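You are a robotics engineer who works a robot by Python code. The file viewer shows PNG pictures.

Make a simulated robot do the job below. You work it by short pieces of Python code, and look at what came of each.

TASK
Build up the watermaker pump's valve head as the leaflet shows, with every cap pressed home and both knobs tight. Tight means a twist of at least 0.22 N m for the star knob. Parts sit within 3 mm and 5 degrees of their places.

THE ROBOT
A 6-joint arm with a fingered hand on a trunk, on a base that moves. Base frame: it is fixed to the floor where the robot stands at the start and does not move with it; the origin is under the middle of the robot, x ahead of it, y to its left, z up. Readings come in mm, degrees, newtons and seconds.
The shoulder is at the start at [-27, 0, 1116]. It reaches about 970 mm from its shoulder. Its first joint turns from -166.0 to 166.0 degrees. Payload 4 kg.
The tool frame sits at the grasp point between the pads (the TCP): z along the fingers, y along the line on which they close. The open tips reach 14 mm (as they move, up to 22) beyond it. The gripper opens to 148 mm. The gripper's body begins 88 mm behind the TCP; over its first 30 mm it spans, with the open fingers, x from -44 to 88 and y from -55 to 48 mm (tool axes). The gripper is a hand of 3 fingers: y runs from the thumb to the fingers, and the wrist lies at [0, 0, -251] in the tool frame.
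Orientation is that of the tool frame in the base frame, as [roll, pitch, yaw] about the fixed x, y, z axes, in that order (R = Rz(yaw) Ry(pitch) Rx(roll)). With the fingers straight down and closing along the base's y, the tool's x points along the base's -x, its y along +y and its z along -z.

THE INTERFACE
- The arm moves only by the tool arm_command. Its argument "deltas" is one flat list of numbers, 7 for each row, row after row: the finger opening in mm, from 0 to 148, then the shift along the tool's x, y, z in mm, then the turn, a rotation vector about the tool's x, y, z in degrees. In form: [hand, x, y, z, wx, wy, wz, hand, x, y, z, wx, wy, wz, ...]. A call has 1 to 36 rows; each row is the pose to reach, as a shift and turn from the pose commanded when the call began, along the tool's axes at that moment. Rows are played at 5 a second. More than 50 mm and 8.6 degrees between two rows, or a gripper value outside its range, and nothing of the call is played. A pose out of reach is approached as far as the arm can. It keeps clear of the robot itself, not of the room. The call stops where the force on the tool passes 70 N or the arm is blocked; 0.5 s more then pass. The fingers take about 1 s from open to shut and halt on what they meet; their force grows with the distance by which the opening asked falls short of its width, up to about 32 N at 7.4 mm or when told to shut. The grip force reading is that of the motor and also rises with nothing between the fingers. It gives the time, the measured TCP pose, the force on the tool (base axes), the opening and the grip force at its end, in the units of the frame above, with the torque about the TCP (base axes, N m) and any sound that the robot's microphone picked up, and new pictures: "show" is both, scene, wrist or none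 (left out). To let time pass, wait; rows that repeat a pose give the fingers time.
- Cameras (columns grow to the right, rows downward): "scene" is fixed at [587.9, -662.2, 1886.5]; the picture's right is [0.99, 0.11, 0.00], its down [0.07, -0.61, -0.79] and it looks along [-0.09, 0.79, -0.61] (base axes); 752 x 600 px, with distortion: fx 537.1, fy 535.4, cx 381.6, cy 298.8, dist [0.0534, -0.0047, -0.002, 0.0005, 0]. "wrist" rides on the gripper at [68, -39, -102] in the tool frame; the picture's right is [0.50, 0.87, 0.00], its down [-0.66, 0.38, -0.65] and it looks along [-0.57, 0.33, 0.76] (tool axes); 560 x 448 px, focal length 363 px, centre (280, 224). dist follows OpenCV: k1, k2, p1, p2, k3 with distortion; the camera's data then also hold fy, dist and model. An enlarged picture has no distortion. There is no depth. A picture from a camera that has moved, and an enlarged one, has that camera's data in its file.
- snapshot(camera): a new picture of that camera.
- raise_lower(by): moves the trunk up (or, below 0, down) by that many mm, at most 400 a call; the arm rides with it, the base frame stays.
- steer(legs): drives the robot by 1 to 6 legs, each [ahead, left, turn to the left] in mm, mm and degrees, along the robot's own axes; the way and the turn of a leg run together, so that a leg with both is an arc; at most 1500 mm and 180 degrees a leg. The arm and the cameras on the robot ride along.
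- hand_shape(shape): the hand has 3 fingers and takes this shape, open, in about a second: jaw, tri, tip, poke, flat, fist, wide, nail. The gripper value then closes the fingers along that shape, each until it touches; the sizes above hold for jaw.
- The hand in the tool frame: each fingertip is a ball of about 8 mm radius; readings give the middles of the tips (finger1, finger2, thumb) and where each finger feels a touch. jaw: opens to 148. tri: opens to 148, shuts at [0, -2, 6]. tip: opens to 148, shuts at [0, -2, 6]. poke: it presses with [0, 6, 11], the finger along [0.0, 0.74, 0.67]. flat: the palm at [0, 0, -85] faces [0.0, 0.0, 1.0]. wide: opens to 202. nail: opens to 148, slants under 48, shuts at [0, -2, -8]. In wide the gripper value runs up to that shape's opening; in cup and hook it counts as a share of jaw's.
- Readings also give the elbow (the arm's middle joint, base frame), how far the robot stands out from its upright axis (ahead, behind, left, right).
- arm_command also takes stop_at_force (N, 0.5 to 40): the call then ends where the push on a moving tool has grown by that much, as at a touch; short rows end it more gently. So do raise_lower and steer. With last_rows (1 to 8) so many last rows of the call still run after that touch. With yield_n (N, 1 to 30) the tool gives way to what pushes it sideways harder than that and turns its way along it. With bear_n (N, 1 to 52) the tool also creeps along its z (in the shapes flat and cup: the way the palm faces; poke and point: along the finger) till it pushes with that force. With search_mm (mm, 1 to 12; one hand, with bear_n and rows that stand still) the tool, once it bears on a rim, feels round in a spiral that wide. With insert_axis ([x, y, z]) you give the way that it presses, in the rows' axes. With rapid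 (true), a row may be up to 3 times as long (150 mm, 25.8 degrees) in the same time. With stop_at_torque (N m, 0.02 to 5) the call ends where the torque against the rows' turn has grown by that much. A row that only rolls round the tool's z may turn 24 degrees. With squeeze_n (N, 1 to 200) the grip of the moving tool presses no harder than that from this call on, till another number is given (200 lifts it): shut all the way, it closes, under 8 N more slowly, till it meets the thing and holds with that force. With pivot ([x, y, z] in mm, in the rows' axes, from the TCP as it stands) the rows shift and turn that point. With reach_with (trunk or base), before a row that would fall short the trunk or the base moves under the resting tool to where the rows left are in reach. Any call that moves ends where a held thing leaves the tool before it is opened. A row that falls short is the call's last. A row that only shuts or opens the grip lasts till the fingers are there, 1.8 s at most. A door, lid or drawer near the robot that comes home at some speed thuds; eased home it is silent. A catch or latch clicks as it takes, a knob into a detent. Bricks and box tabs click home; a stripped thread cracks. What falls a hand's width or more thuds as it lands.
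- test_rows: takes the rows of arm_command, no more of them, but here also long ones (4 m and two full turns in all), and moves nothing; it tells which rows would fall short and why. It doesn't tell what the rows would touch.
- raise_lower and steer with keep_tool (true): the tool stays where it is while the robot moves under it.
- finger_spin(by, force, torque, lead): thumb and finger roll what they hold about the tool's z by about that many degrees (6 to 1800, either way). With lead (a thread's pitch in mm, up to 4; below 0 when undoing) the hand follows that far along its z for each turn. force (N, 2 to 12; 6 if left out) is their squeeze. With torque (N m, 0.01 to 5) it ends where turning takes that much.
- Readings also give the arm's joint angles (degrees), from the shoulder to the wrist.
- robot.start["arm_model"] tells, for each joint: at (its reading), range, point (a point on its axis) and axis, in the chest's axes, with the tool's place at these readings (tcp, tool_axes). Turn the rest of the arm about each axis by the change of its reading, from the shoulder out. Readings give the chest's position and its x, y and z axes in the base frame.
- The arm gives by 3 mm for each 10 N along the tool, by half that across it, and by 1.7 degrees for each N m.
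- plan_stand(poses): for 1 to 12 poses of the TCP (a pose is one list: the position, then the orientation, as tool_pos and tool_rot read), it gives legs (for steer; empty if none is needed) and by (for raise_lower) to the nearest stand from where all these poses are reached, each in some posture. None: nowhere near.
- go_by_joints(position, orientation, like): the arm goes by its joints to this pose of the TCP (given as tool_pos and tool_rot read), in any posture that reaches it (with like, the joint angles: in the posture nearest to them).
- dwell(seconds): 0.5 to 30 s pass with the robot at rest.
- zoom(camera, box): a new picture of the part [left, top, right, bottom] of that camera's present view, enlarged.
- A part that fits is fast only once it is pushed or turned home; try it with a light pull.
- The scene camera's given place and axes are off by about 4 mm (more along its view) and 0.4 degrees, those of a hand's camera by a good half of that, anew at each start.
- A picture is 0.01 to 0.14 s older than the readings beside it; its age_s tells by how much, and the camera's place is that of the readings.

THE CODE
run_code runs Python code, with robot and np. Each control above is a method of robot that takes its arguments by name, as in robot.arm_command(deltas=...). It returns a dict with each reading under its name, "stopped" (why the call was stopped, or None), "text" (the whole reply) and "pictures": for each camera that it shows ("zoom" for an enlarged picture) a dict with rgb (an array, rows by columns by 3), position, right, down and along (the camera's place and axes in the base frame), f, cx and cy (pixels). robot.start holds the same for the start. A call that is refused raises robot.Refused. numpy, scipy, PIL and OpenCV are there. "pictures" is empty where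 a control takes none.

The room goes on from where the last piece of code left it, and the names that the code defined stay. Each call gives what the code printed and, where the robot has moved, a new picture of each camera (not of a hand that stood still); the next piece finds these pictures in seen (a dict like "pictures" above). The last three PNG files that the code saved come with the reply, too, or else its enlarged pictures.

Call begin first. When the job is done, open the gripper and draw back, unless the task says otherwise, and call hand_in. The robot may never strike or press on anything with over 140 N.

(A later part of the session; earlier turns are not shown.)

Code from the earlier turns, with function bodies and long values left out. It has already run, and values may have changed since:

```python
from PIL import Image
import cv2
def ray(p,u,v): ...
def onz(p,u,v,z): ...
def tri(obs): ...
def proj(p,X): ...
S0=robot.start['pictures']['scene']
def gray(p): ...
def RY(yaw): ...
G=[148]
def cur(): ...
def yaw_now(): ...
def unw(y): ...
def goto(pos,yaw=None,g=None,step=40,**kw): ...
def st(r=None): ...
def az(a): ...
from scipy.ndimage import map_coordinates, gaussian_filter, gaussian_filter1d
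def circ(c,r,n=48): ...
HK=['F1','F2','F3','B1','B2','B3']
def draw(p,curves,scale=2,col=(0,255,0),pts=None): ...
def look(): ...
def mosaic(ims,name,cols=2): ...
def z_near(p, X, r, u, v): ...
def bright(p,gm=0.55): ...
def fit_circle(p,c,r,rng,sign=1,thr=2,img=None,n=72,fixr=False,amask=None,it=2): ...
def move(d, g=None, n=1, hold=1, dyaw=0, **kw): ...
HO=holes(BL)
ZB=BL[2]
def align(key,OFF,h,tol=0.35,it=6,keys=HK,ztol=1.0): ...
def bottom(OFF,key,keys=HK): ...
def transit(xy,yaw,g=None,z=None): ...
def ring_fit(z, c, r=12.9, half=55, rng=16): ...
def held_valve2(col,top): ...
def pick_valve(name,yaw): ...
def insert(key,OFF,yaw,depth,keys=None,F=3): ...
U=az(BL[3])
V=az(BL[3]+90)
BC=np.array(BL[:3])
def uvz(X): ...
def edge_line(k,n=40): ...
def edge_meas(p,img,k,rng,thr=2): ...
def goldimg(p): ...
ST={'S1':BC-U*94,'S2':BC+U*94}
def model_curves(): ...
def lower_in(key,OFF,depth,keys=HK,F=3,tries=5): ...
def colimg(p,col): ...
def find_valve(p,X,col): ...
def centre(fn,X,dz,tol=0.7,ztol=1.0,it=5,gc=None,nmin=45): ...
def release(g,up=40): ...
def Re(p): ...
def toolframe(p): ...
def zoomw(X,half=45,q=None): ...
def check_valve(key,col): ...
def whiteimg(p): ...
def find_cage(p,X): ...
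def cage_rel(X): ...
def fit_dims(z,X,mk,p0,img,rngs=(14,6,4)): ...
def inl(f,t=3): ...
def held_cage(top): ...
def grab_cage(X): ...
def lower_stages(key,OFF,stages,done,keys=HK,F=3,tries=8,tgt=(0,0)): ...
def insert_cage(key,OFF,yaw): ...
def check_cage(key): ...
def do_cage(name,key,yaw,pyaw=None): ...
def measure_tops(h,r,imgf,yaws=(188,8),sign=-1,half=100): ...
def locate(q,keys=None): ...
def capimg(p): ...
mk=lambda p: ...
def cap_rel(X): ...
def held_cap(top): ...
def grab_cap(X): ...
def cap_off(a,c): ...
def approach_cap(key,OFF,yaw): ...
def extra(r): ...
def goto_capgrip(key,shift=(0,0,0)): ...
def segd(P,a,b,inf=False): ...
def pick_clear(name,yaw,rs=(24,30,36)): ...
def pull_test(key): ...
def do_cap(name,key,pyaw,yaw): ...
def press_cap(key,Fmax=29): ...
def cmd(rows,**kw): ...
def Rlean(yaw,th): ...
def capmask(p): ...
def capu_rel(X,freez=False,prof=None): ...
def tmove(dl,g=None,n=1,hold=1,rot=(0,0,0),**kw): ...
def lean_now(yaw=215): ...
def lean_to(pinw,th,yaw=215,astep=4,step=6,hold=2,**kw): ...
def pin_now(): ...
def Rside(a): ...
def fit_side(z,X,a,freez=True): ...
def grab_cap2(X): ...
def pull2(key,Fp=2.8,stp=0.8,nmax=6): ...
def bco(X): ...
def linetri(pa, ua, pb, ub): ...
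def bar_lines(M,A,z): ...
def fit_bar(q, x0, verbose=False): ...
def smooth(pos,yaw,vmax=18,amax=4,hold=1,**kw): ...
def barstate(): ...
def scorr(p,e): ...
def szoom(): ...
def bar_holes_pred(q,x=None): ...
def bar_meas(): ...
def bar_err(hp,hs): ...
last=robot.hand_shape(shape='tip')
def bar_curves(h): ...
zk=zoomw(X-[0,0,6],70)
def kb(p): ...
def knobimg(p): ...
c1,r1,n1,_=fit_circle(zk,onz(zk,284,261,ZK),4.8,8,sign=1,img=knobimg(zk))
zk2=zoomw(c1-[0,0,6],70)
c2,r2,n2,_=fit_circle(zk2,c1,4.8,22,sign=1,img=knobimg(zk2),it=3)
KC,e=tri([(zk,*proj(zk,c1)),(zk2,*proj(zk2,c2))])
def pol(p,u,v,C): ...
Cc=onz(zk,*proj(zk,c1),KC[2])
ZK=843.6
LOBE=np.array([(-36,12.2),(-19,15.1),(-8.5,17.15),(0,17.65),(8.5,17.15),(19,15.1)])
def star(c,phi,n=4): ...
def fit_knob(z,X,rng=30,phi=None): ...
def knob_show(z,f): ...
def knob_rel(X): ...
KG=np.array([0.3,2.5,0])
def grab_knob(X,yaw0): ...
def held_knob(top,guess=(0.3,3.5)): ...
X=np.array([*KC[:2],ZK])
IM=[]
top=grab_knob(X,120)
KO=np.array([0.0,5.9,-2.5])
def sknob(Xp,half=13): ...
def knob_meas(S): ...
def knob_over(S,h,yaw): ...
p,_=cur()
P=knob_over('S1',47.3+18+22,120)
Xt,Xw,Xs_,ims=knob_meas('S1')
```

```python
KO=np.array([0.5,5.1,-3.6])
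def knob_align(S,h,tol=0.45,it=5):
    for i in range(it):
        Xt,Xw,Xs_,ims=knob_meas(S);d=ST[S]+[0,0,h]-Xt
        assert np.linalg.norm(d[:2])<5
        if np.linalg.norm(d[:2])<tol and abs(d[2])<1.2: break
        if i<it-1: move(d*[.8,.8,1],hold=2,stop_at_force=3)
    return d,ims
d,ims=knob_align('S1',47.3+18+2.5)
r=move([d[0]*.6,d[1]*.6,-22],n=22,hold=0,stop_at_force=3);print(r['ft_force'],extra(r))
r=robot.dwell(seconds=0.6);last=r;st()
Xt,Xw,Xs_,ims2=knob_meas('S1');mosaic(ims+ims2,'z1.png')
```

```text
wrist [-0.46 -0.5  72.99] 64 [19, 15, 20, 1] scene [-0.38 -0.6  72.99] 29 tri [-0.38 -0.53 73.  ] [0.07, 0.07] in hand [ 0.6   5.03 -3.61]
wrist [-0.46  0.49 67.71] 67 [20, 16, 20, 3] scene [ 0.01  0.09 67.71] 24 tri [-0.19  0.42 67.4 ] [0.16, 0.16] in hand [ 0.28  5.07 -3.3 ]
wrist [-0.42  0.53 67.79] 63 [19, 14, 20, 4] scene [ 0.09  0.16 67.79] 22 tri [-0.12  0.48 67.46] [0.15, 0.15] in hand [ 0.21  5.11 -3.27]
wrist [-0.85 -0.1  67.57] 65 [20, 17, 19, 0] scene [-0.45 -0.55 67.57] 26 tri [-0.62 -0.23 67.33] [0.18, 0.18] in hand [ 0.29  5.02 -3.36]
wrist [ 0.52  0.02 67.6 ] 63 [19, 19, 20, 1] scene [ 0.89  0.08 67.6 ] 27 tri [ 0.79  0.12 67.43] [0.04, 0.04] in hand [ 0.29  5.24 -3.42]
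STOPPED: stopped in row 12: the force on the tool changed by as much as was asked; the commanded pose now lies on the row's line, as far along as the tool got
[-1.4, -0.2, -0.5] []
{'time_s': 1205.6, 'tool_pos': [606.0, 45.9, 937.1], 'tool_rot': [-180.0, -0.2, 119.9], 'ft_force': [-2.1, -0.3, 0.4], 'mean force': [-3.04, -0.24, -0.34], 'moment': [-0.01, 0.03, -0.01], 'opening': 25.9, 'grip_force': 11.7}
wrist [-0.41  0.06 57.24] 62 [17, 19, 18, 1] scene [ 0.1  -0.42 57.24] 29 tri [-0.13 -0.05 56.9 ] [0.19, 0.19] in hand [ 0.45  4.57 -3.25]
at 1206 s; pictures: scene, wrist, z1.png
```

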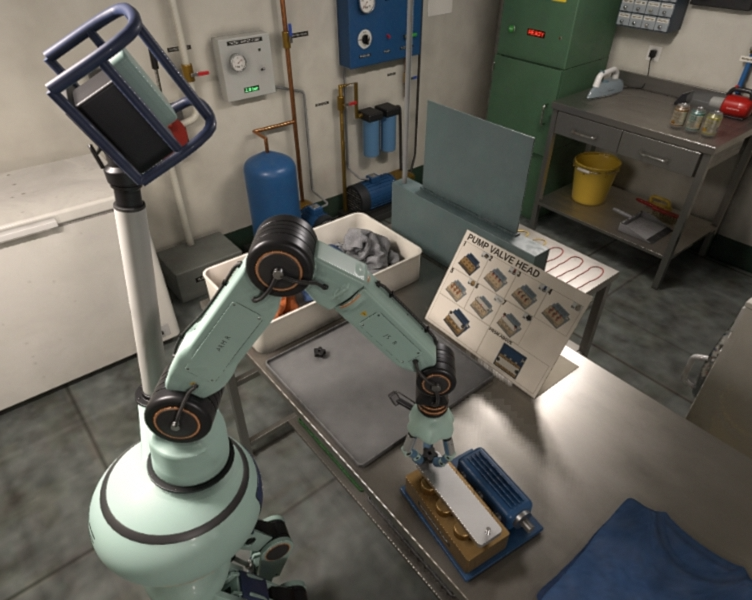

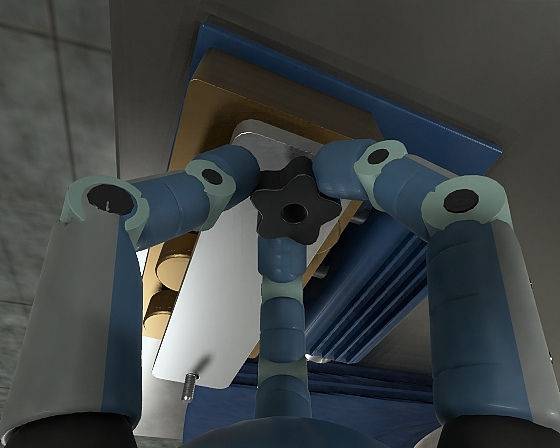

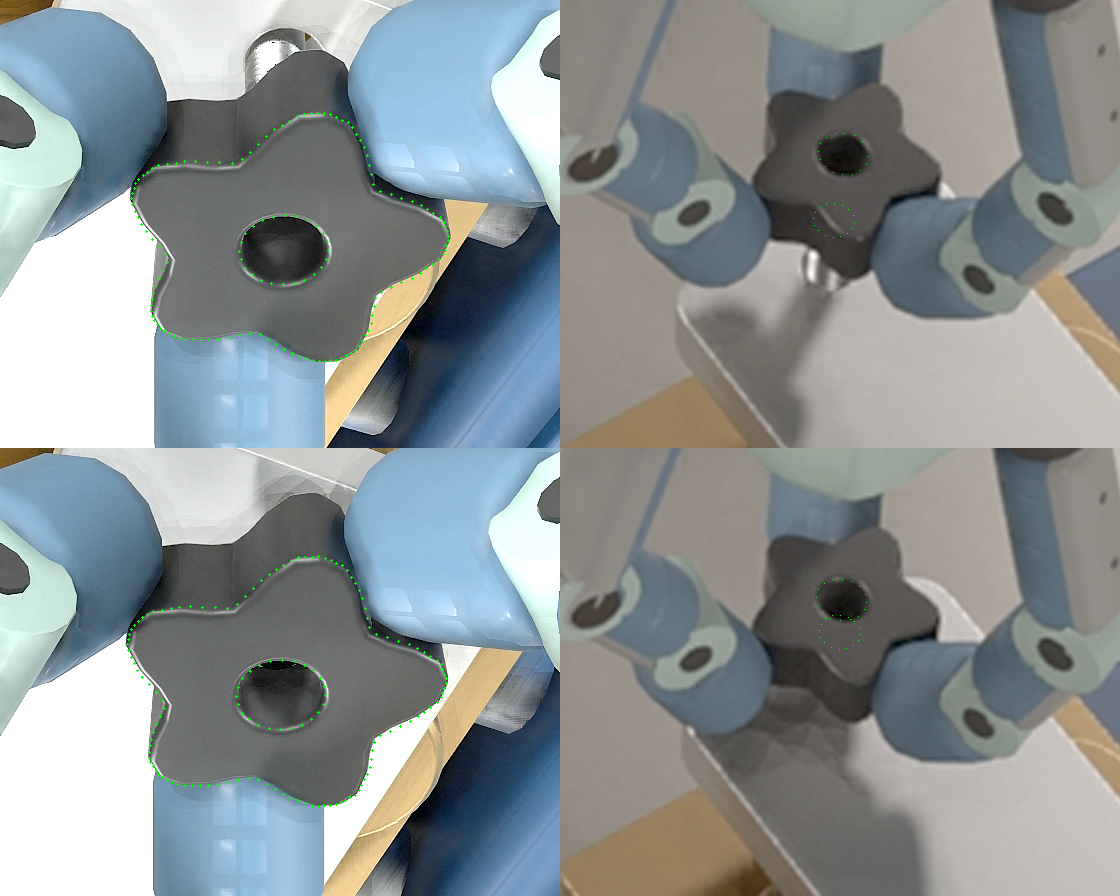

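```python
def relieve(tol=1.0,it=4,k=0.3):
    global last
    for i in range(it):
        r=robot.dwell(seconds=0.6);last=r;F=np.array(r['mean force']);print('  F',F,r['moment'])
        if np.hypot(F[0],F[1])<tol: break
        move([F[0]*k,F[1]*k,0],hold=1)
    return F
F=relieve()
for i in range(3):
    r=move([0,0,-9],n=12,hold=0,stop_at_force=4);print(r['ft_force'],extra(r))
    F=relieve(1.5);Xt,Xw,Xs_,ims=knob_meas('S1')
    if F[2]>1.0 or Xt[2]-ZB<49.5: break
mosaic(ims,'z1.png')
```

```text
F [-2.78  0.74 -0.26] [0.0, 0.03, 0.03]
  F [-1.3   0.07  0.03] [-0.01, 0.02, 0.01]
  F [-1.34  0.16 -2.19] [-0.03, -0.01, 0.03]
  F [-0.02  0.18 -0.54] [-0.05, 0.01, 0.0]
STOPPED: stopped in row 6: the force on the tool changed by as much as was asked; the commanded pose now lies on the row's line, as far along as the tool got
[0.0, -0.6, 0.5] []
  F [ 0.21 -0.55  0.89] [-0.05, -0.03, -0.01]
wrist [-0.88  0.07 55.46] 67 [20, 15, 18, 1] scene [-1.08 -0.38 55.46] 28 tri [-1.   -0.23 55.65] [0.22, 0.22] in hand [ 0.49  4.82 -3.79]
STOPPED: stopped in row 5: the force on the tool changed by as much as was asked; the commanded pose now lies on the row's line, as far along as the tool got
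[0.3, -0.1, 0.6] []
  F [ 0.26 -0.83  1.58] [-0.03, 0.01, 0.0]
wrist [-0.94 -0.32 55.79] 66 [15, 16, 18, 0] scene [-0.9  -0.84 55.79] 27 tri [-0.93 -0.58 55.78] [0.23, 0.23] in hand [ 0.47  4.76 -3.6 ]
at 1214 s; pictures: scene, wrist, z1.png
```

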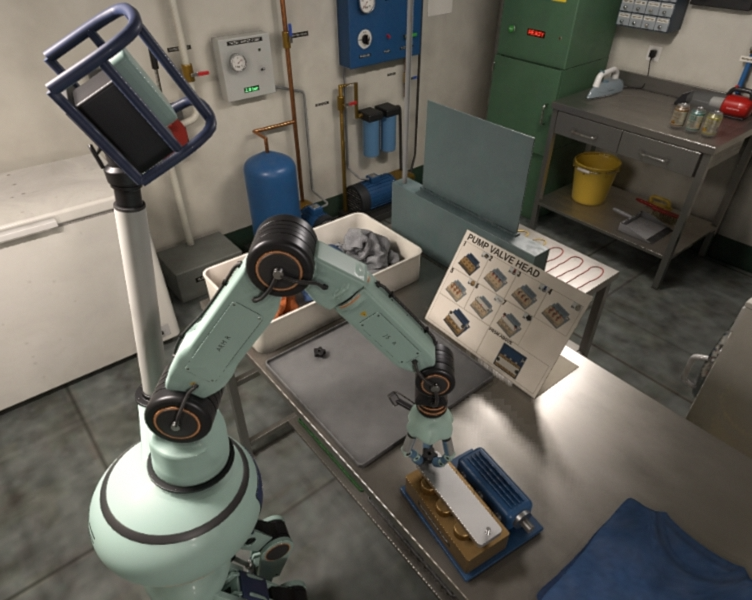

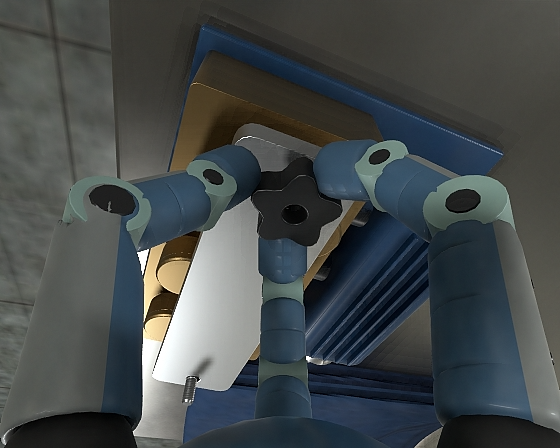

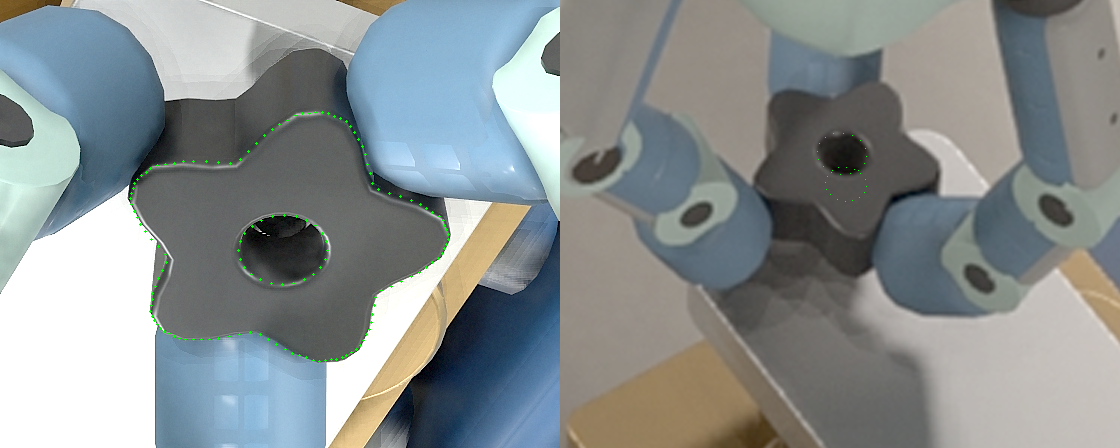

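```python
def turn(deg,pv,step=8,dz=0,hold=1,**kw):
    n=int(np.ceil(abs(deg)/step));rows=[[G[0],0,0,dz*(i+1)/n,0,0,deg*(i+1)/n] for i in range(n)]
    return cmd(rows+[rows[-1]]*hold,pivot=[float(v) for v in pv],**kw)
print(last['joints allow a turn about the tool\'s z of'] if 'joints allow a turn about the tool\'s z of' in last else last['joint angles'])
r=turn(120,[0.5,4.8,6],bear_n=3,stop_at_torque=0.15);print(r['text'])
F=relieve(1.2,it=2);Xt,Xw,Xs_,ims=knob_meas('S1');mosaic(ims,'z1.png')
```

```text
[22.7, 20.9, 0.0, 111.9, 5.2, 39.9, -26.6]
time_s: 1217.3
tool_pos: [609.4, 53.9, 933.7]
tool_rot: [-179.8, -0.3, 0.0]
ft_force: [2.4, -1.0, 3.3]
moment: [0.04, -0.07, 0.07]
opening: 26.1
grip_force: 11.6
shape: tip
fingertips: [[18.2, 10.8, 6.0], [-18.7, 10.9, 4.9], [-0.3, -18.3, 5.3]]
touch: [[14.2, 9.0, 5.5], [-13.8, 8.1, 5.0], [0.4, -13.0, 5.5]]
joint angles: [21.8, 21.3, 0.0, 111.2, 4.9, 39.9, 94.3]
elbow: [356.7, 28.6, 1423.1]
joints allow a turn about the tool's z of: [70.0, -260.0]
trunk travel left (down, up): [-266.0, 51.0]
robot x, y, heading: [168.6, 0.4, 29.6]
stands out: [516.0, 284.0, 333.0, 260.0]
chest position: [122.0, -29.9, 1121.2]
chest axes: [[0.8597, 0.4909, -0.1411], [-0.4959, 0.8684, 0.0001], [0.1225, 0.0699, 0.99]]
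  F [2.53 0.31 2.63] [0.04, 0.01, 0.06]
  F [ 1.37 -0.12  1.36] [0.01, -0.01, 0.02]
wrist [-0.16  0.25 55.53] 62 [2, 13, 6] scene [-0.44 -0.73 55.53] 27 tri [-0.54 -0.42 54.95] [0.22, 0.22] in hand [-0.63  5.57 -3.03]
at 1219 s; pictures: scene, wrist, z1.png
```

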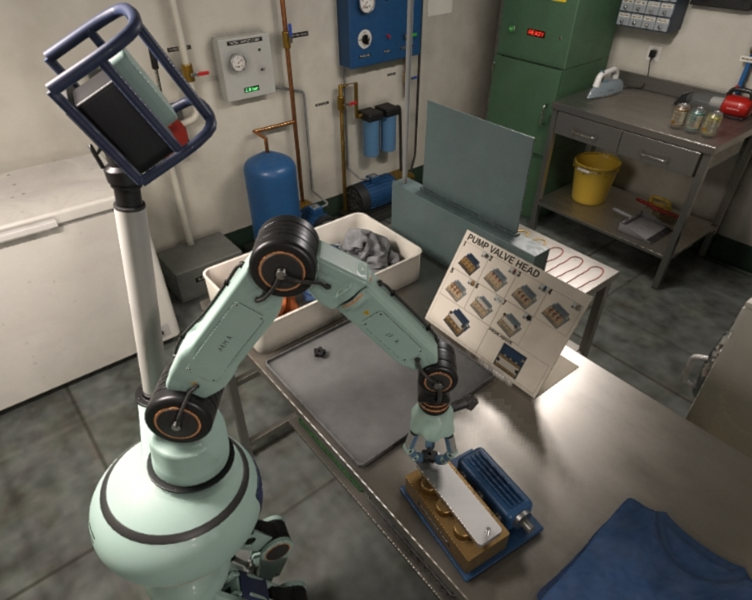

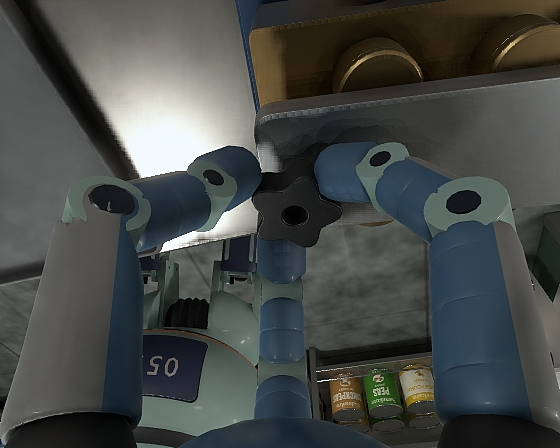

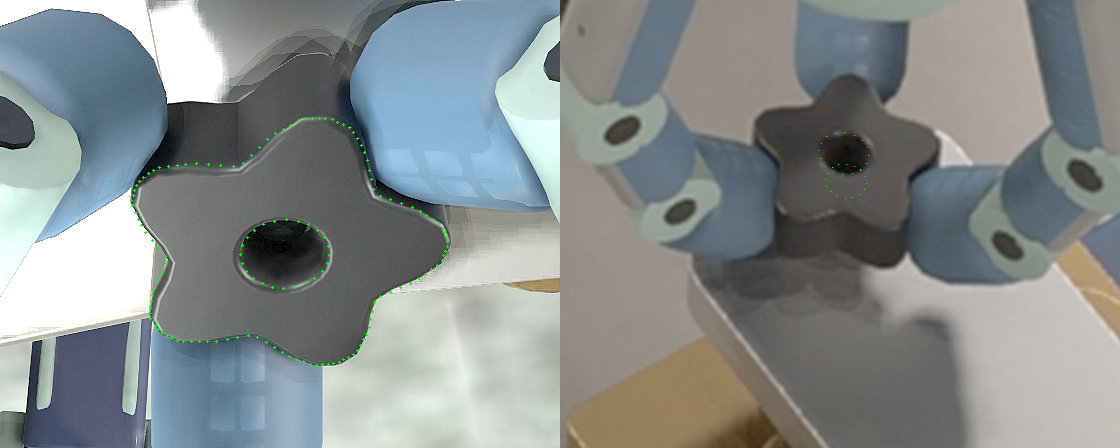

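```python
PV=np.array([0.2,5.0,6.])
def kheight(S):
    Xt,Xw,Xs_,ims=knob_meas(S);return Xt[2]-ZB,ims
def regrip(S,back=288,sq=12):
    cmd([[50,0,0,0,0,0,0]]*3)
    for i in range(2): turn(-back/2,PV,hold=0 if i==0 else 2)
    # centre on the stud's axis again, keep the height
    for i in range(3):
        q=locate(look());R,t=toolframe(q);d=(ST[S]+KAX[S]-(t+R@PV))*[1,1,0]
        if np.linalg.norm(d)<0.9: break
        move(d*0.8,hold=2)
    r=cmd([[0,0,0,0,0,0,0]]*3,squeeze_n=7.5);r=cmd([[0,0,0,0,0,0,0]]*2,squeeze_n=sq)
    print('regrip',r['tool_rot'],r['opening'],r['fingertips'],r['mean force'])
KAX={'S1':-U*0.5-V*0.3,'S2':np.zeros(3)}
r=turn(54,PV,bear_n=3,stop_at_torque=0.15);st();print(extra(r))
regrip('S1');h0=look()['tcp'][2]-ZB
for i in range(2):
    r=turn(144,PV,bear_n=2.5,stop_at_torque=0.15);st();print(extra(r))
    if r['stopped']: break
    F=relieve(1.5,it=2)
print(h0,look()['tcp'][2]-ZB)
zs=szoom();Image.fromarray(cv2.resize(bright(zs,.7)[0:250,80:380],None,fx=3,fy=3,interpolation=cv2.INTER_CUBIC)).save('z1.png')
```

```text
{'time_s': 1221.2, 'tool_pos': [613.7, 53.0, 934.8], 'tool_rot': [-179.9, 0.0, -54.0], 'ft_force': [-0.3, -0.4, 3.0], 'mean force': None, 'moment': [0.0, 0.04, 0.03], 'opening': 26.9, 'grip_force': 12.4}
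[]
regrip [179.9, -0.1, -126.0] 26.9 [[17.6, 9.9, 5.9], [-17.9, 9.7, 5.6], [0.1, -19.9, 4.7]] [0.78, -0.43, -0.06]
{'time_s': 1239.5, 'tool_pos': [603.4, 50.2, 930.2], 'tool_rot': [179.8, 0.2, 89.8], 'ft_force': [3.0, -1.6, 2.8], 'mean force': None, 'moment': [0.01, -0.05, 0.07], 'opening': 27.1, 'grip_force': 11.9}
[]
  F [ 2.83 -1.8   1.85] [-0.02, -0.08, 0.05]
  F [ 1.28 -0.5   0.15] [0.01, -0.06, 0.01]
{'time_s': 1245.3, 'tool_pos': [613.5, 51.7, 930.4], 'tool_rot': [-179.9, -0.2, -54.0], 'ft_force': [0.7, -1.6, 1.2], 'mean force': None, 'moment': [-0.02, -0.01, 0.06], 'opening': 26.8, 'grip_force': 12.1}
[]
  F [ 1.64 -1.82  2.44] [-0.02, -0.01, 0.02]
  F [ 1.87 -2.19  2.2 ] [-0.01, -0.01, 0.03]
48.43053568176151 46.85561954056266
at 1248 s; pictures: scene, wrist, z1.png
```

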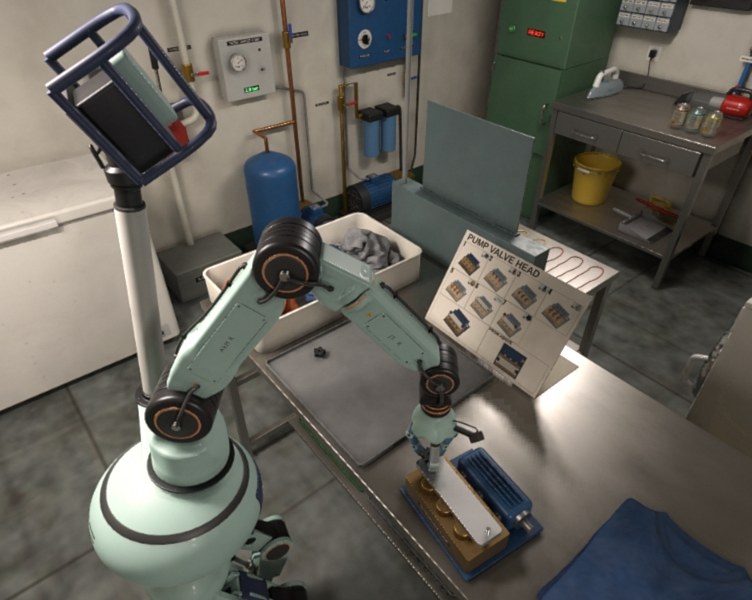

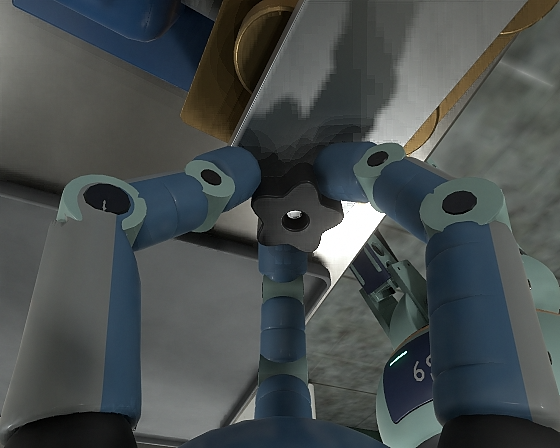

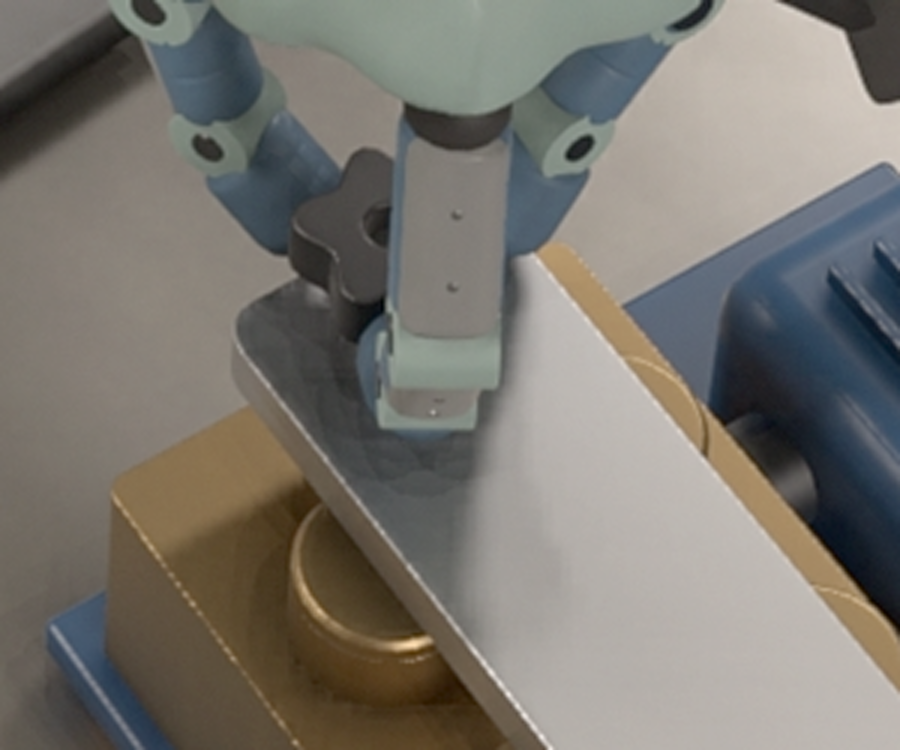

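```python
def knob_free(S,h):
    q=locate(look());Xp=ST[S]+KAX[S]+[0,0,h]
    z=zoomw(Xp-[0,0,4],80,q);f=fit_knob(z,Xp,rng=15)
    # height from the star's outline, the axis being the stud's
    o,d=ray(z,*proj(z,f['Xs']));A=(ST[S]+KAX[S]-o)[:2];t=(A@d[:2])/(d[:2]@d[:2]);Xh=o+t*d
    print('knob',S,'height',round(Xh[2]-ZB,2),'off',uvz(Xh)[:2]-uvz(ST[S])[:2],'phi',round(f['phi'],1),round(f['sc'],2),q['per'],'tcp',round(q['tcp'][2]-ZB,2))
    return Xh[2]-ZB,f['phi'],knob_show(z,f),(z,*proj(z,f['Xs']))
cmd([[50,0,0,0,0,0,0]]*3);move([0,0,5],hold=2)
h1,ph,im1,o1=knob_free('S1',52)
turn(-144,PV,hold=2);h2,ph,im2,o2=knob_free('S1',h1)
turn(-144,PV,hold=2);h3,ph,im3,o3=knob_free('S1',h1)
Xk,e=tri([o1,o2,o3]);print(uvz(Xk)-uvz(ST['S1']),e,last['tool_rot'])
mosaic([im1,im2,im3],'z1.png')
```

```text
knob S1 height 53.83 off [-0.54 -0.24] phi 35.1 3.52 [9, 9, 7] tcp 52.84
knob S1 height 54.03 off [-0.48 -0.09] phi 35.5 3.88 [24, 35, 17] tcp 51.27
knob S1 height 54.26 off [-0.33 -0.09] phi 35.4 4.22 [7, 13, 10] tcp 51.12
[-0.43 -0.08 54.06] [0.08, 0.06, 0.09] [180.0, -0.1, -125.9]
at 1258 s; pictures: scene, wrist, z1.png
```

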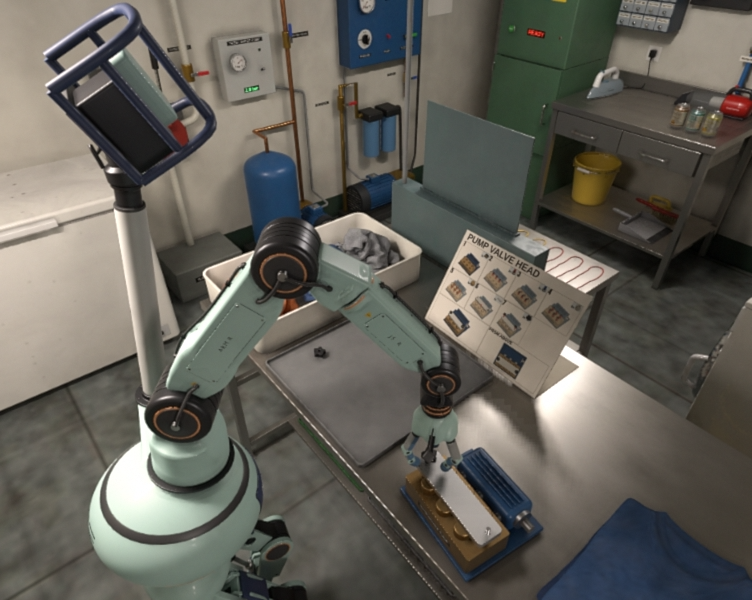

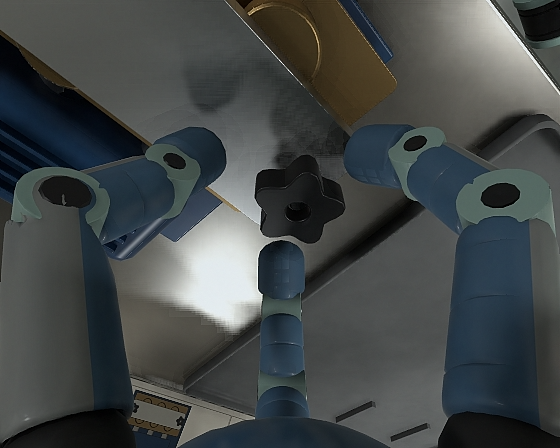

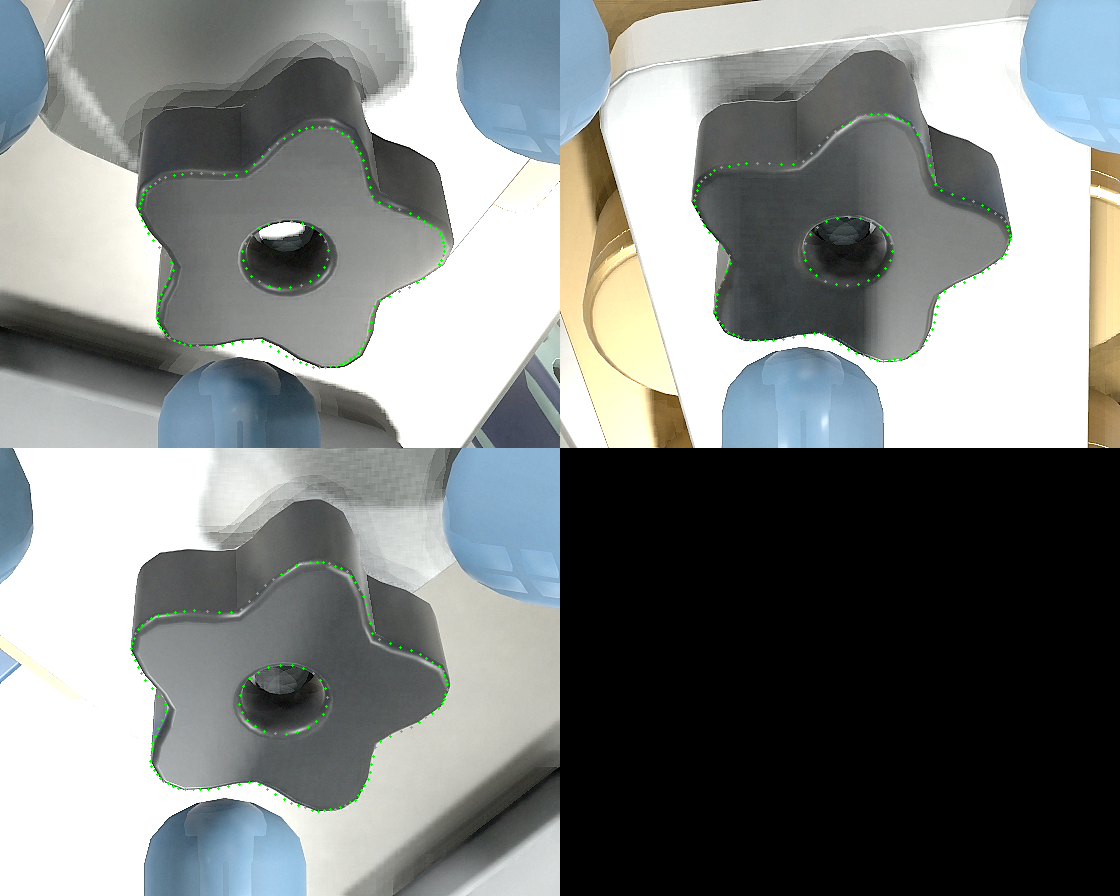

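```python
KAX['S1']=-U*0.43-V*0.1;PITCH=1.25
def grip_knob(S,h,sq=12):
    for i in range(4):
        q=locate(look());R,t=toolframe(q);d=ST[S]+KAX[S]-(t+R@PV);d[2]=ZB+max(h-0.5,48.0)-t[2]
        if np.linalg.norm(d[:2])<0.9 and abs(d[2])<0.9: break
        move(d*[0.8,0.8,1],hold=2,stop_at_force=4)
    r=cmd([[0,0,0,0,0,0,0]]*3,squeeze_n=7.5);r=cmd([[0,0,0,0,0,0,0]]*2,squeeze_n=sq)
    print('  grip',r['tool_rot'][2],r['opening'],r['mean force'],r['moment'])
def stroke(S,h,total=288,tq=0.13):
    grip_knob(S,h);done=0
    while done<total-1:
        dg=min(144,total-done);y0=unw(yaw_now())
        r=turn(dg,PV,dz=PITCH*dg/360,stop_at_torque=tq);done+=y0-unw(yaw_now())
        print('  turned',round(done),r['ft_force'],r['moment'],extra(r))
        if r['stopped']: return done,True
        if done<total-1 and np.hypot(*r['ft_force'][:2])>2.5: relieve(1.5,it=2)
    return done,False
def rewind(S,h,ymax=250):
    cmd([[50,0,0,0,0,0,0]]*3)
    h,phi,im,o=knob_free(S,h)
    yt=phi-90+72*np.floor((ymax-(phi-90))/72);back=yt-unw(yaw_now())
    n=int(np.ceil(abs(back)/150))
    for i in range(n): turn(-back/n,PV,hold=0 if i<n-1 else 2)
    h,phi,im,o=knob_free(S,h);return h,im
h=54.06
for k in range(5):
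    tot=min(288,unw(yaw_now())+58,(h-49.3)/PITCH*360)
    if tot<40: break
    done,stp=stroke('S1',h,tot)
    h,im=rewind('S1',h-done/360*PITCH)
    if stp: break
mosaic([im],'z1.png',1)
```

```text
grip -126.0 26.2 [-0.04, -0.38, -0.04] [0.03, 0.02, -0.01]
  turned 144 [-0.3, 1.7, -0.1] [0.0, 0.03, 0.04] []
  turned 288 [0.5, -0.8, -0.4] [-0.01, 0.0, 0.01] []
knob S1 height 53.64 off [-0.52  0.05] phi 35.3 3.88 [10, 9, 6] tcp 52.8
knob S1 height 53.36 off [-0.46 -0.14] phi 36.3 4.3 [8, 16, 5] tcp 52.3
  grip -126.8 27.2 [-0.45, -0.23, 0.19] [0.0, 0.04, 0.06]
  turned 144 [3.2, -1.1, 0.3] [-0.02, -0.04, 0.04] []
  F [ 2.66 -0.24 -0.33] [-0.03, -0.05, 0.01]
  F [0.41 0.29 0.43] [-0.02, -0.02, 0.03]
  turned 288 [-1.6, -0.9, -0.7] [-0.02, 0.02, 0.03] []
knob S1 height 52.68 off [-0.59  0.16] phi 34.9 4.1 [9, 9, 4] tcp 53.93
knob S1 height 52.25 off [-0.37 -0.04] phi 35.2 4.24 [7, 13, 5] tcp 52.34
  grip -127.1 25.1 [-0.02, -0.52, -0.01] [0.0, 0.0, 0.0]
  turned 144 [-1.1, 1.2, -1.0] [0.06, -0.03, 0.03] []
  turned 288 [-3.6, -1.0, -0.1] [0.0, 0.08, 0.03] []
knob S1 height 51.2 off [-0.43 -0.1 ] phi 33.3 4.07 [12, 10, 6] tcp 51.09
knob S1 height 51.24 off [-0.29  0.06] phi 33.9 4.36 [8, 18, 9] tcp 51.41
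  grip -128.9 26.6 [-0.25, 0.64, 0.04] [0.0, 0.0, 0.05]
  turned 144 [0.4, -2.1, 0.3] [-0.03, 0.03, 0.06] []
  turned 288 [1.1, -1.9, 0.1] [-0.02, 0.03, 0.09] ['heard: pop']
knob S1 height 49.6 off [-0.19 -0.53] phi 33.7 4.15 [13, 9, 5] tcp 49.79
knob S1 height 50.1 off [-0.38 -0.04] phi 34.0 4.35 [6, 12, 13] tcp 49.46
  grip -128.6 23.9 [-0.7, -0.11, 0.19] [-0.02, 0.01, 0.02]
  turned 144 [0.2, 2.4, 0.4] [0.04, -0.04, 0.14] ['heard: pop, pop']
STOPPED: stopped in row 6: the torque grew by the amount asked; the commanded pose is now the measured one
  turned 183 [3.4, 2.7, 0.1] [-0.08, 0.0, 0.3] []
knob S1 height 48.42 off [0.13 0.44] phi 15.8 3.04 [6, 14, 20] tcp 46.8
knob S1 height 49.49 off [-0.63 -0.22] phi 16.4 4.15 [6, 3, 6] tcp 48.3
at 1365 s; pictures: scene, wrist, z1.png
```

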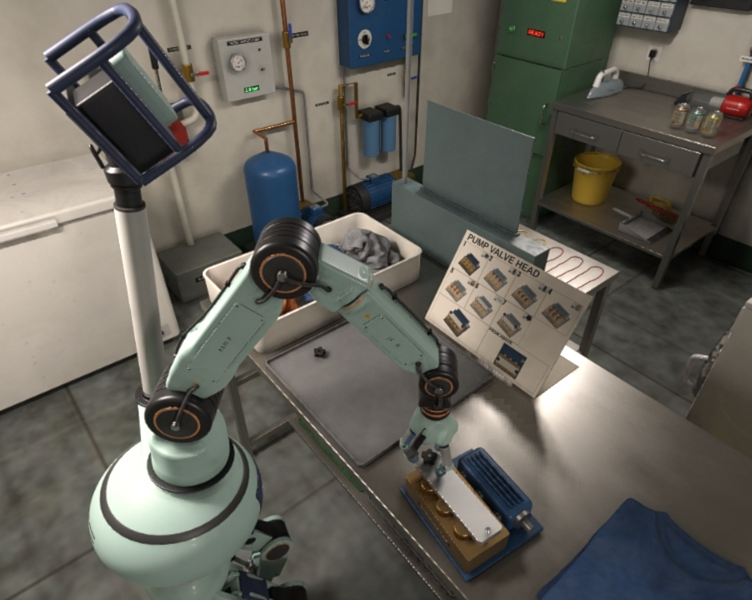

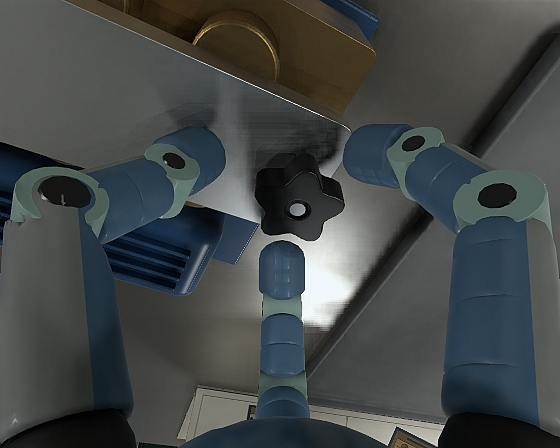

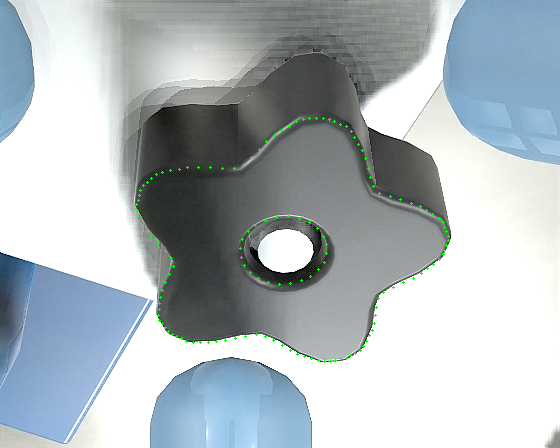

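```python
print(r['text'])
move([0,0,60],n=4,hold=0);p,_=cur();goto([p[0],p[1],1010],188,g=148)
goto(BC+az(218)*60+[0,0,105],188,g=148);move([0,0,0],hold=2)
q=locate(look());print(q['e'],q['per'])
Image.fromarray(draw(dict(q,rgb=bright(q,.8)),bar_curves(30.3)+model_curves()+[circ(HO[k],16.8) for k in HK[:3]])).save('z1.png')
z1_=zoomw(HO['F1']+[0,0,15],75,q);z2_=zoomw(HO['F2']+[0,0,15],75,q);z3_=zoomw(HO['F3']+[0,0,15],75,q);z4_=zoomw(ST['S2']+[0,0,35],60,q)
mosaic([bright(i,.7) for i in (z1_,z2_,z3_,z4_)],'z2.png')
goto([560,130,1050],188)
zs=szoom();Image.fromarray(draw(zs,bar_curves(30.3),scale=2)[0:1050,150:1250]).save('z3.png')
```

```text
time_s: 1245.3
tool_pos: [613.5, 51.7, 930.4]
tool_rot: [-179.9, -0.2, -54.0]
ft_force: [0.7, -1.6, 1.2]
moment: [-0.02, -0.01, 0.06]
opening: 26.8
grip_force: 12.1
shape: tip
fingertips: [[17.7, 11.4, 4.9], [-18.2, 11.3, 4.6], [0.3, -18.4, 4.9]]
touch: [[13.9, 10.3, 5.1], [-13.9, 8.8, 4.6], [-0.5, -12.9, 5.1]]
joint angles: [21.9, 22.3, 0.0, 110.4, 4.6, 39.8, 148.4]
elbow: [361.0, 30.8, 1420.1]
joints allow a turn about the tool's z of: [20.0, -320.0]
trunk travel left (down, up): [-266.0, 51.0]
robot x, y, heading: [168.5, 0.4, 29.6]
stands out: [479.0, 284.0, 333.0, 261.0]
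chest position: [121.9, -30.1, 1121.1]
chest axes: [[0.8597, 0.491, -0.1409], [-0.4959, 0.8684, 0.0002], [0.1224, 0.0697, 0.99]]
[-0.23  0.48 -0.11  0.    0.    0.05] [40, 9, 8]
at 1371 s; pictures: scene, wrist, z1.png, z2.png, z3.png
```

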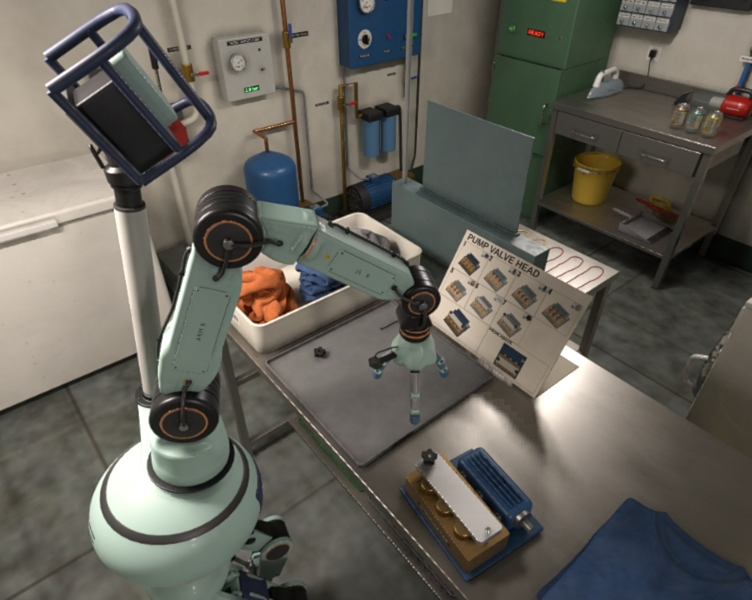

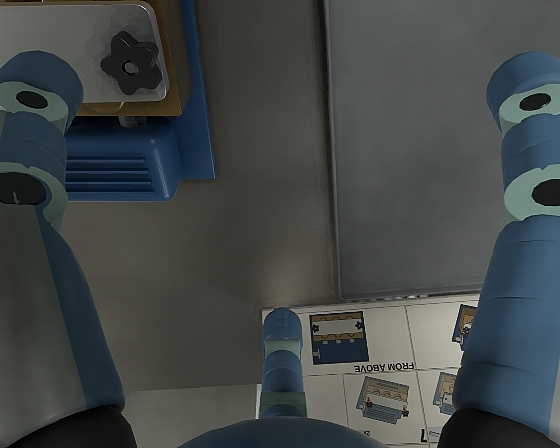

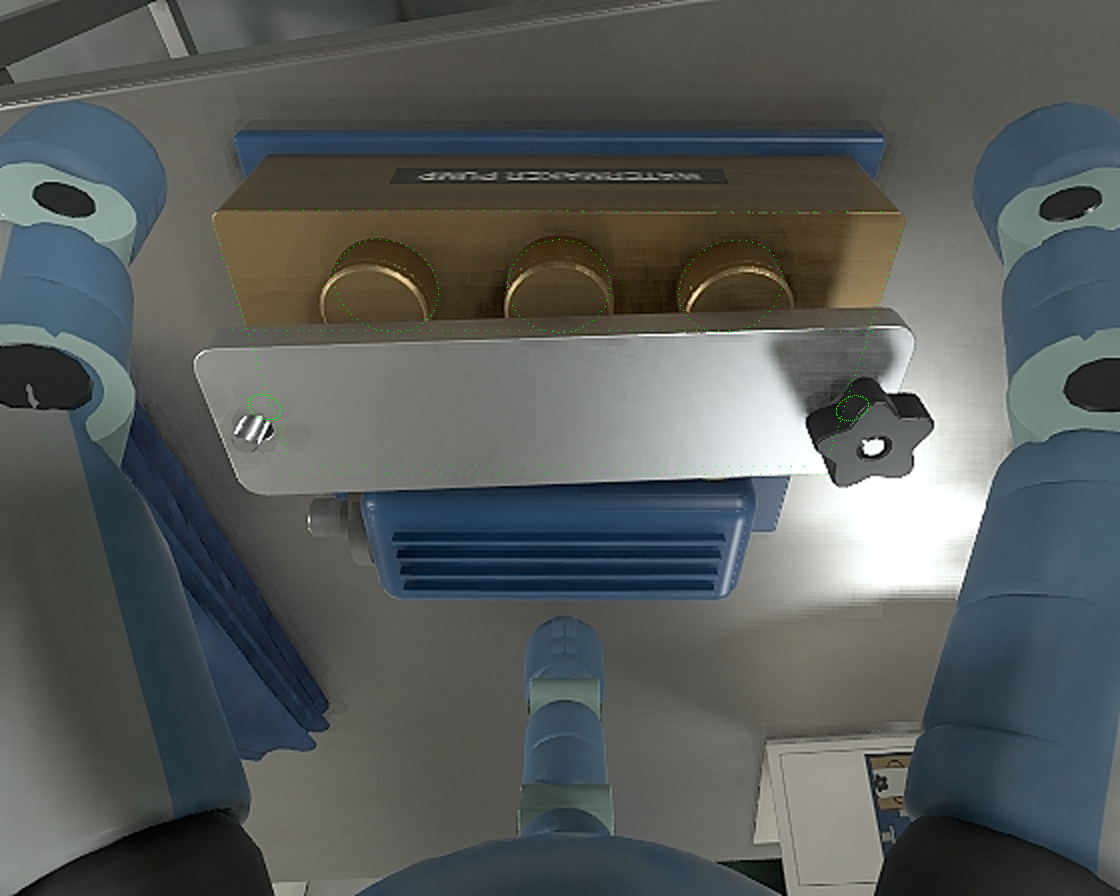

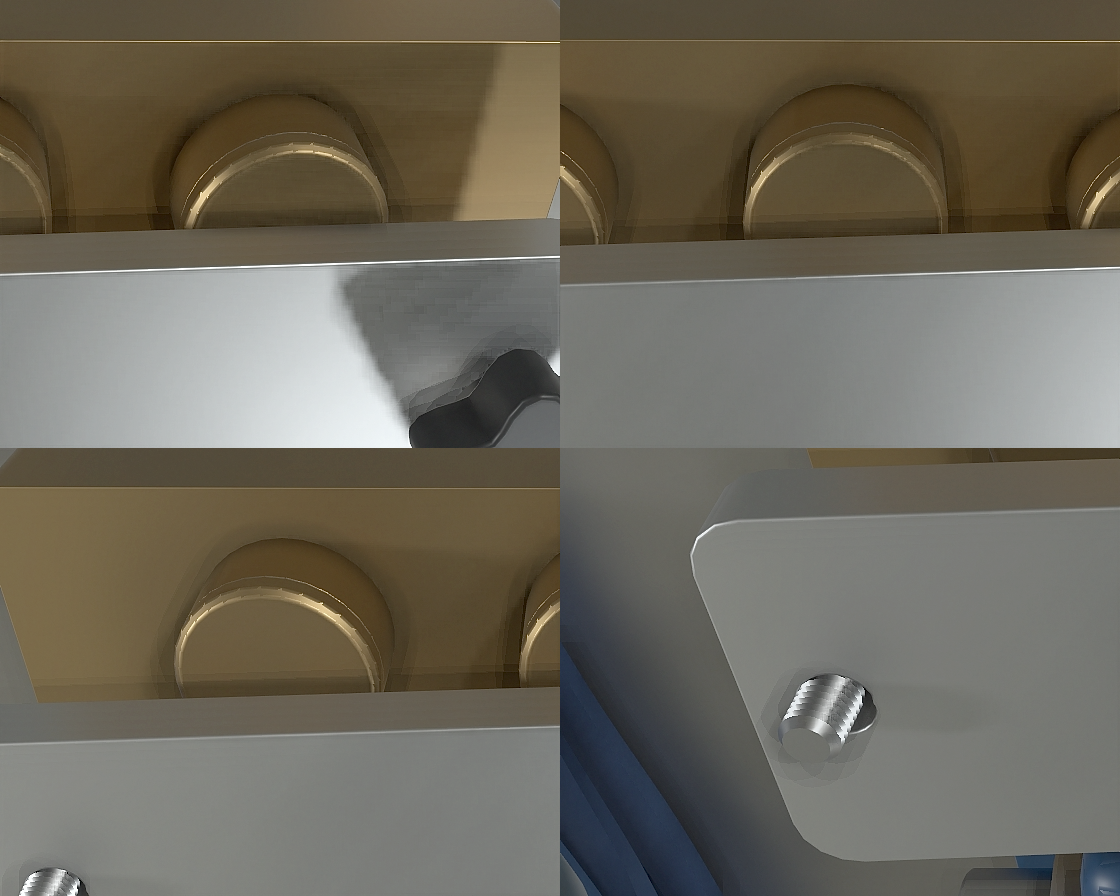

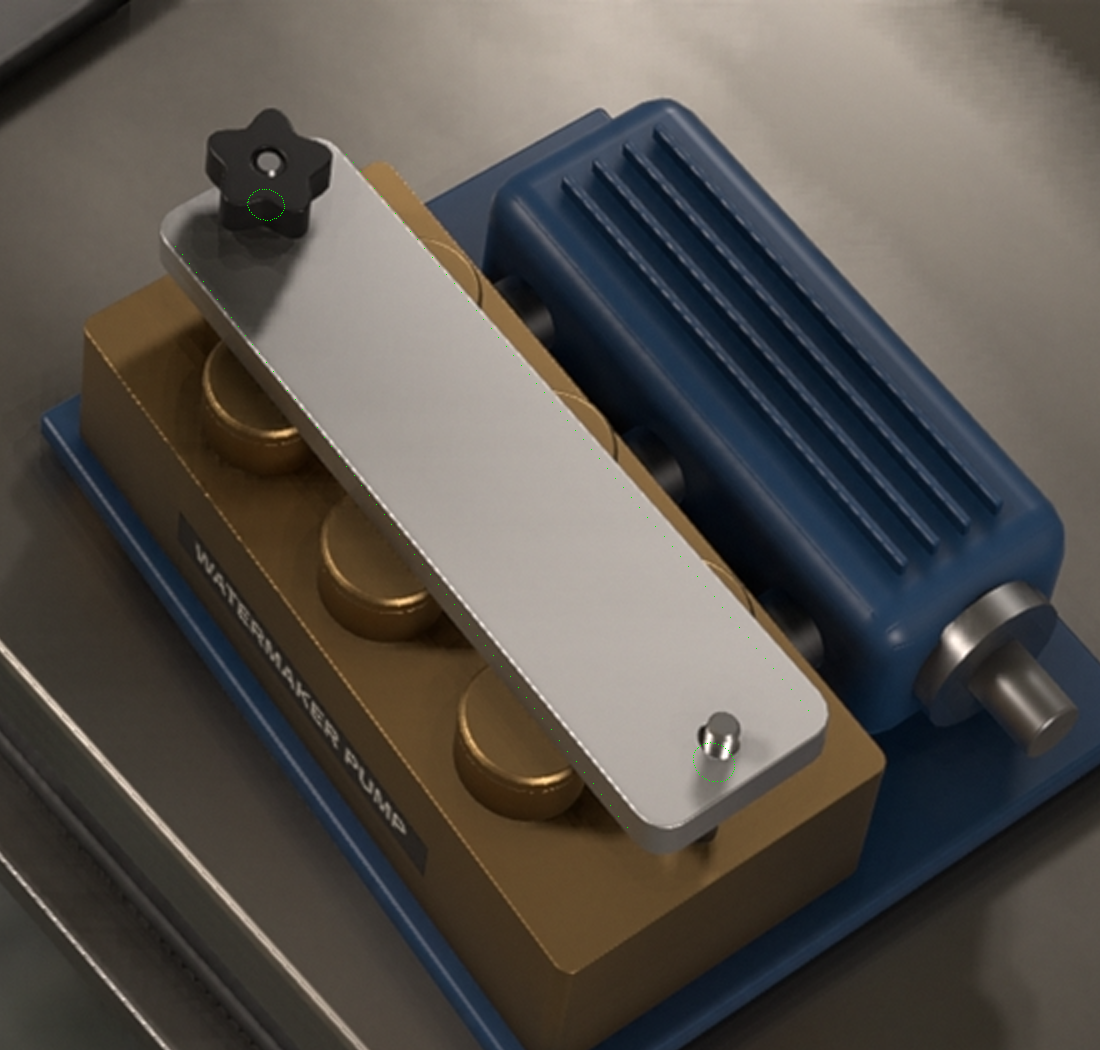

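```python
def go_knob(S,h,yaw):
    P=ST[S]+KAX[S]+[0,0,0]-RY(yaw)@(PV*[1,1,0])
    p,_=cur()
    if np.linalg.norm((p-P)[:2])>15: transit(P,yaw,g=50,z=ZB+110)
    goto(P+[0,0,h+28],yaw,g=50);move([0,0,0],hold=1)
    q=locate(look());R,t=toolframe(q);d=ST[S]+KAX[S]-(t+R@PV)
    r=move([d[0],d[1],0],hold=0);r=move([0,0,ZB+h+1-t[2]],n=4,hold=2,stop_at_force=4);assert not r['stopped']
go_knob('S1',49.3,-1.6)
h,phi,im,o=knob_free('S1',49.3)
grip_knob('S1',49.3,sq=18)
for i in range(7):
    r=turn(-36,PV,step=6,dz=-PITCH*0.1,hold=2);print(r['tool_rot'][2],r['mean force'],r['moment'],r['opening'],extra(r))
    if i==1: cmd([[0,0,0,0,0,0,0]]*2,squeeze_n=12)
    if np.hypot(*r['mean force'][:2])>2.5: relieve(1.5,it=2)
zs=szoom();Image.fromarray(draw(zs,bar_curves(30.3),scale=2)[0:1050,150:1250]).save('z3.png')
```

```text
knob S1 height 43.1 off [ 0.14 -0.17] phi 16.1 3.46 [6, 10] tcp 49.91
  grip -1.7 24.9 [-0.66, -1.56, 0.01] [0.02, 0.02, 0.06]
34.1 [1.31, -0.87, -0.31] [-0.03, -0.02, -0.05] 24.7 []
70.2 [0.42, -4.8, -1.17] [-0.07, 0.0, -0.09] 24.7 []
  F [ 0.29 -5.44 -0.24] [-0.05, 0.01, -0.09]
  F [-1.31 -3.56 -0.32] [-0.02, 0.03, -0.12]
106.1 [3.33, 2.25, 0.01] [0.03, -0.03, -0.06] 25.2 []
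  F [ 3.56  2.29 -0.19] [0.01, -0.03, -0.05]
  F [ 0.78  0.59 -0.41] [0.05, 0.02, -0.03]
142.1 [0.52, 1.93, -0.3] [0.05, 0.05, -0.07] 24.9 []
178.1 [1.2, 3.94, -0.08] [0.06, -0.01, -0.05] 25.2 []
  F [ 0.94  3.92 -0.12] [0.02, 0.02, -0.1]
  F [ 0.51  1.54 -0.26] [0.06, 0.05, -0.08]
-145.9 [-2.43, 0.08, -3.49] [-0.01, 0.03, 0.01] 25.3 []
-109.8 [-3.53, -2.18, -1.32] [0.03, 0.03, -0.04] 25.3 []
  F [-3.4  -2.42 -1.25] [-0.05, 0.07, -0.02]
  F [-2.09  1.53 -0.73] [0.03, 0.06, -0.02]
at 1409 s; pictures: scene, wrist, z3.png
```

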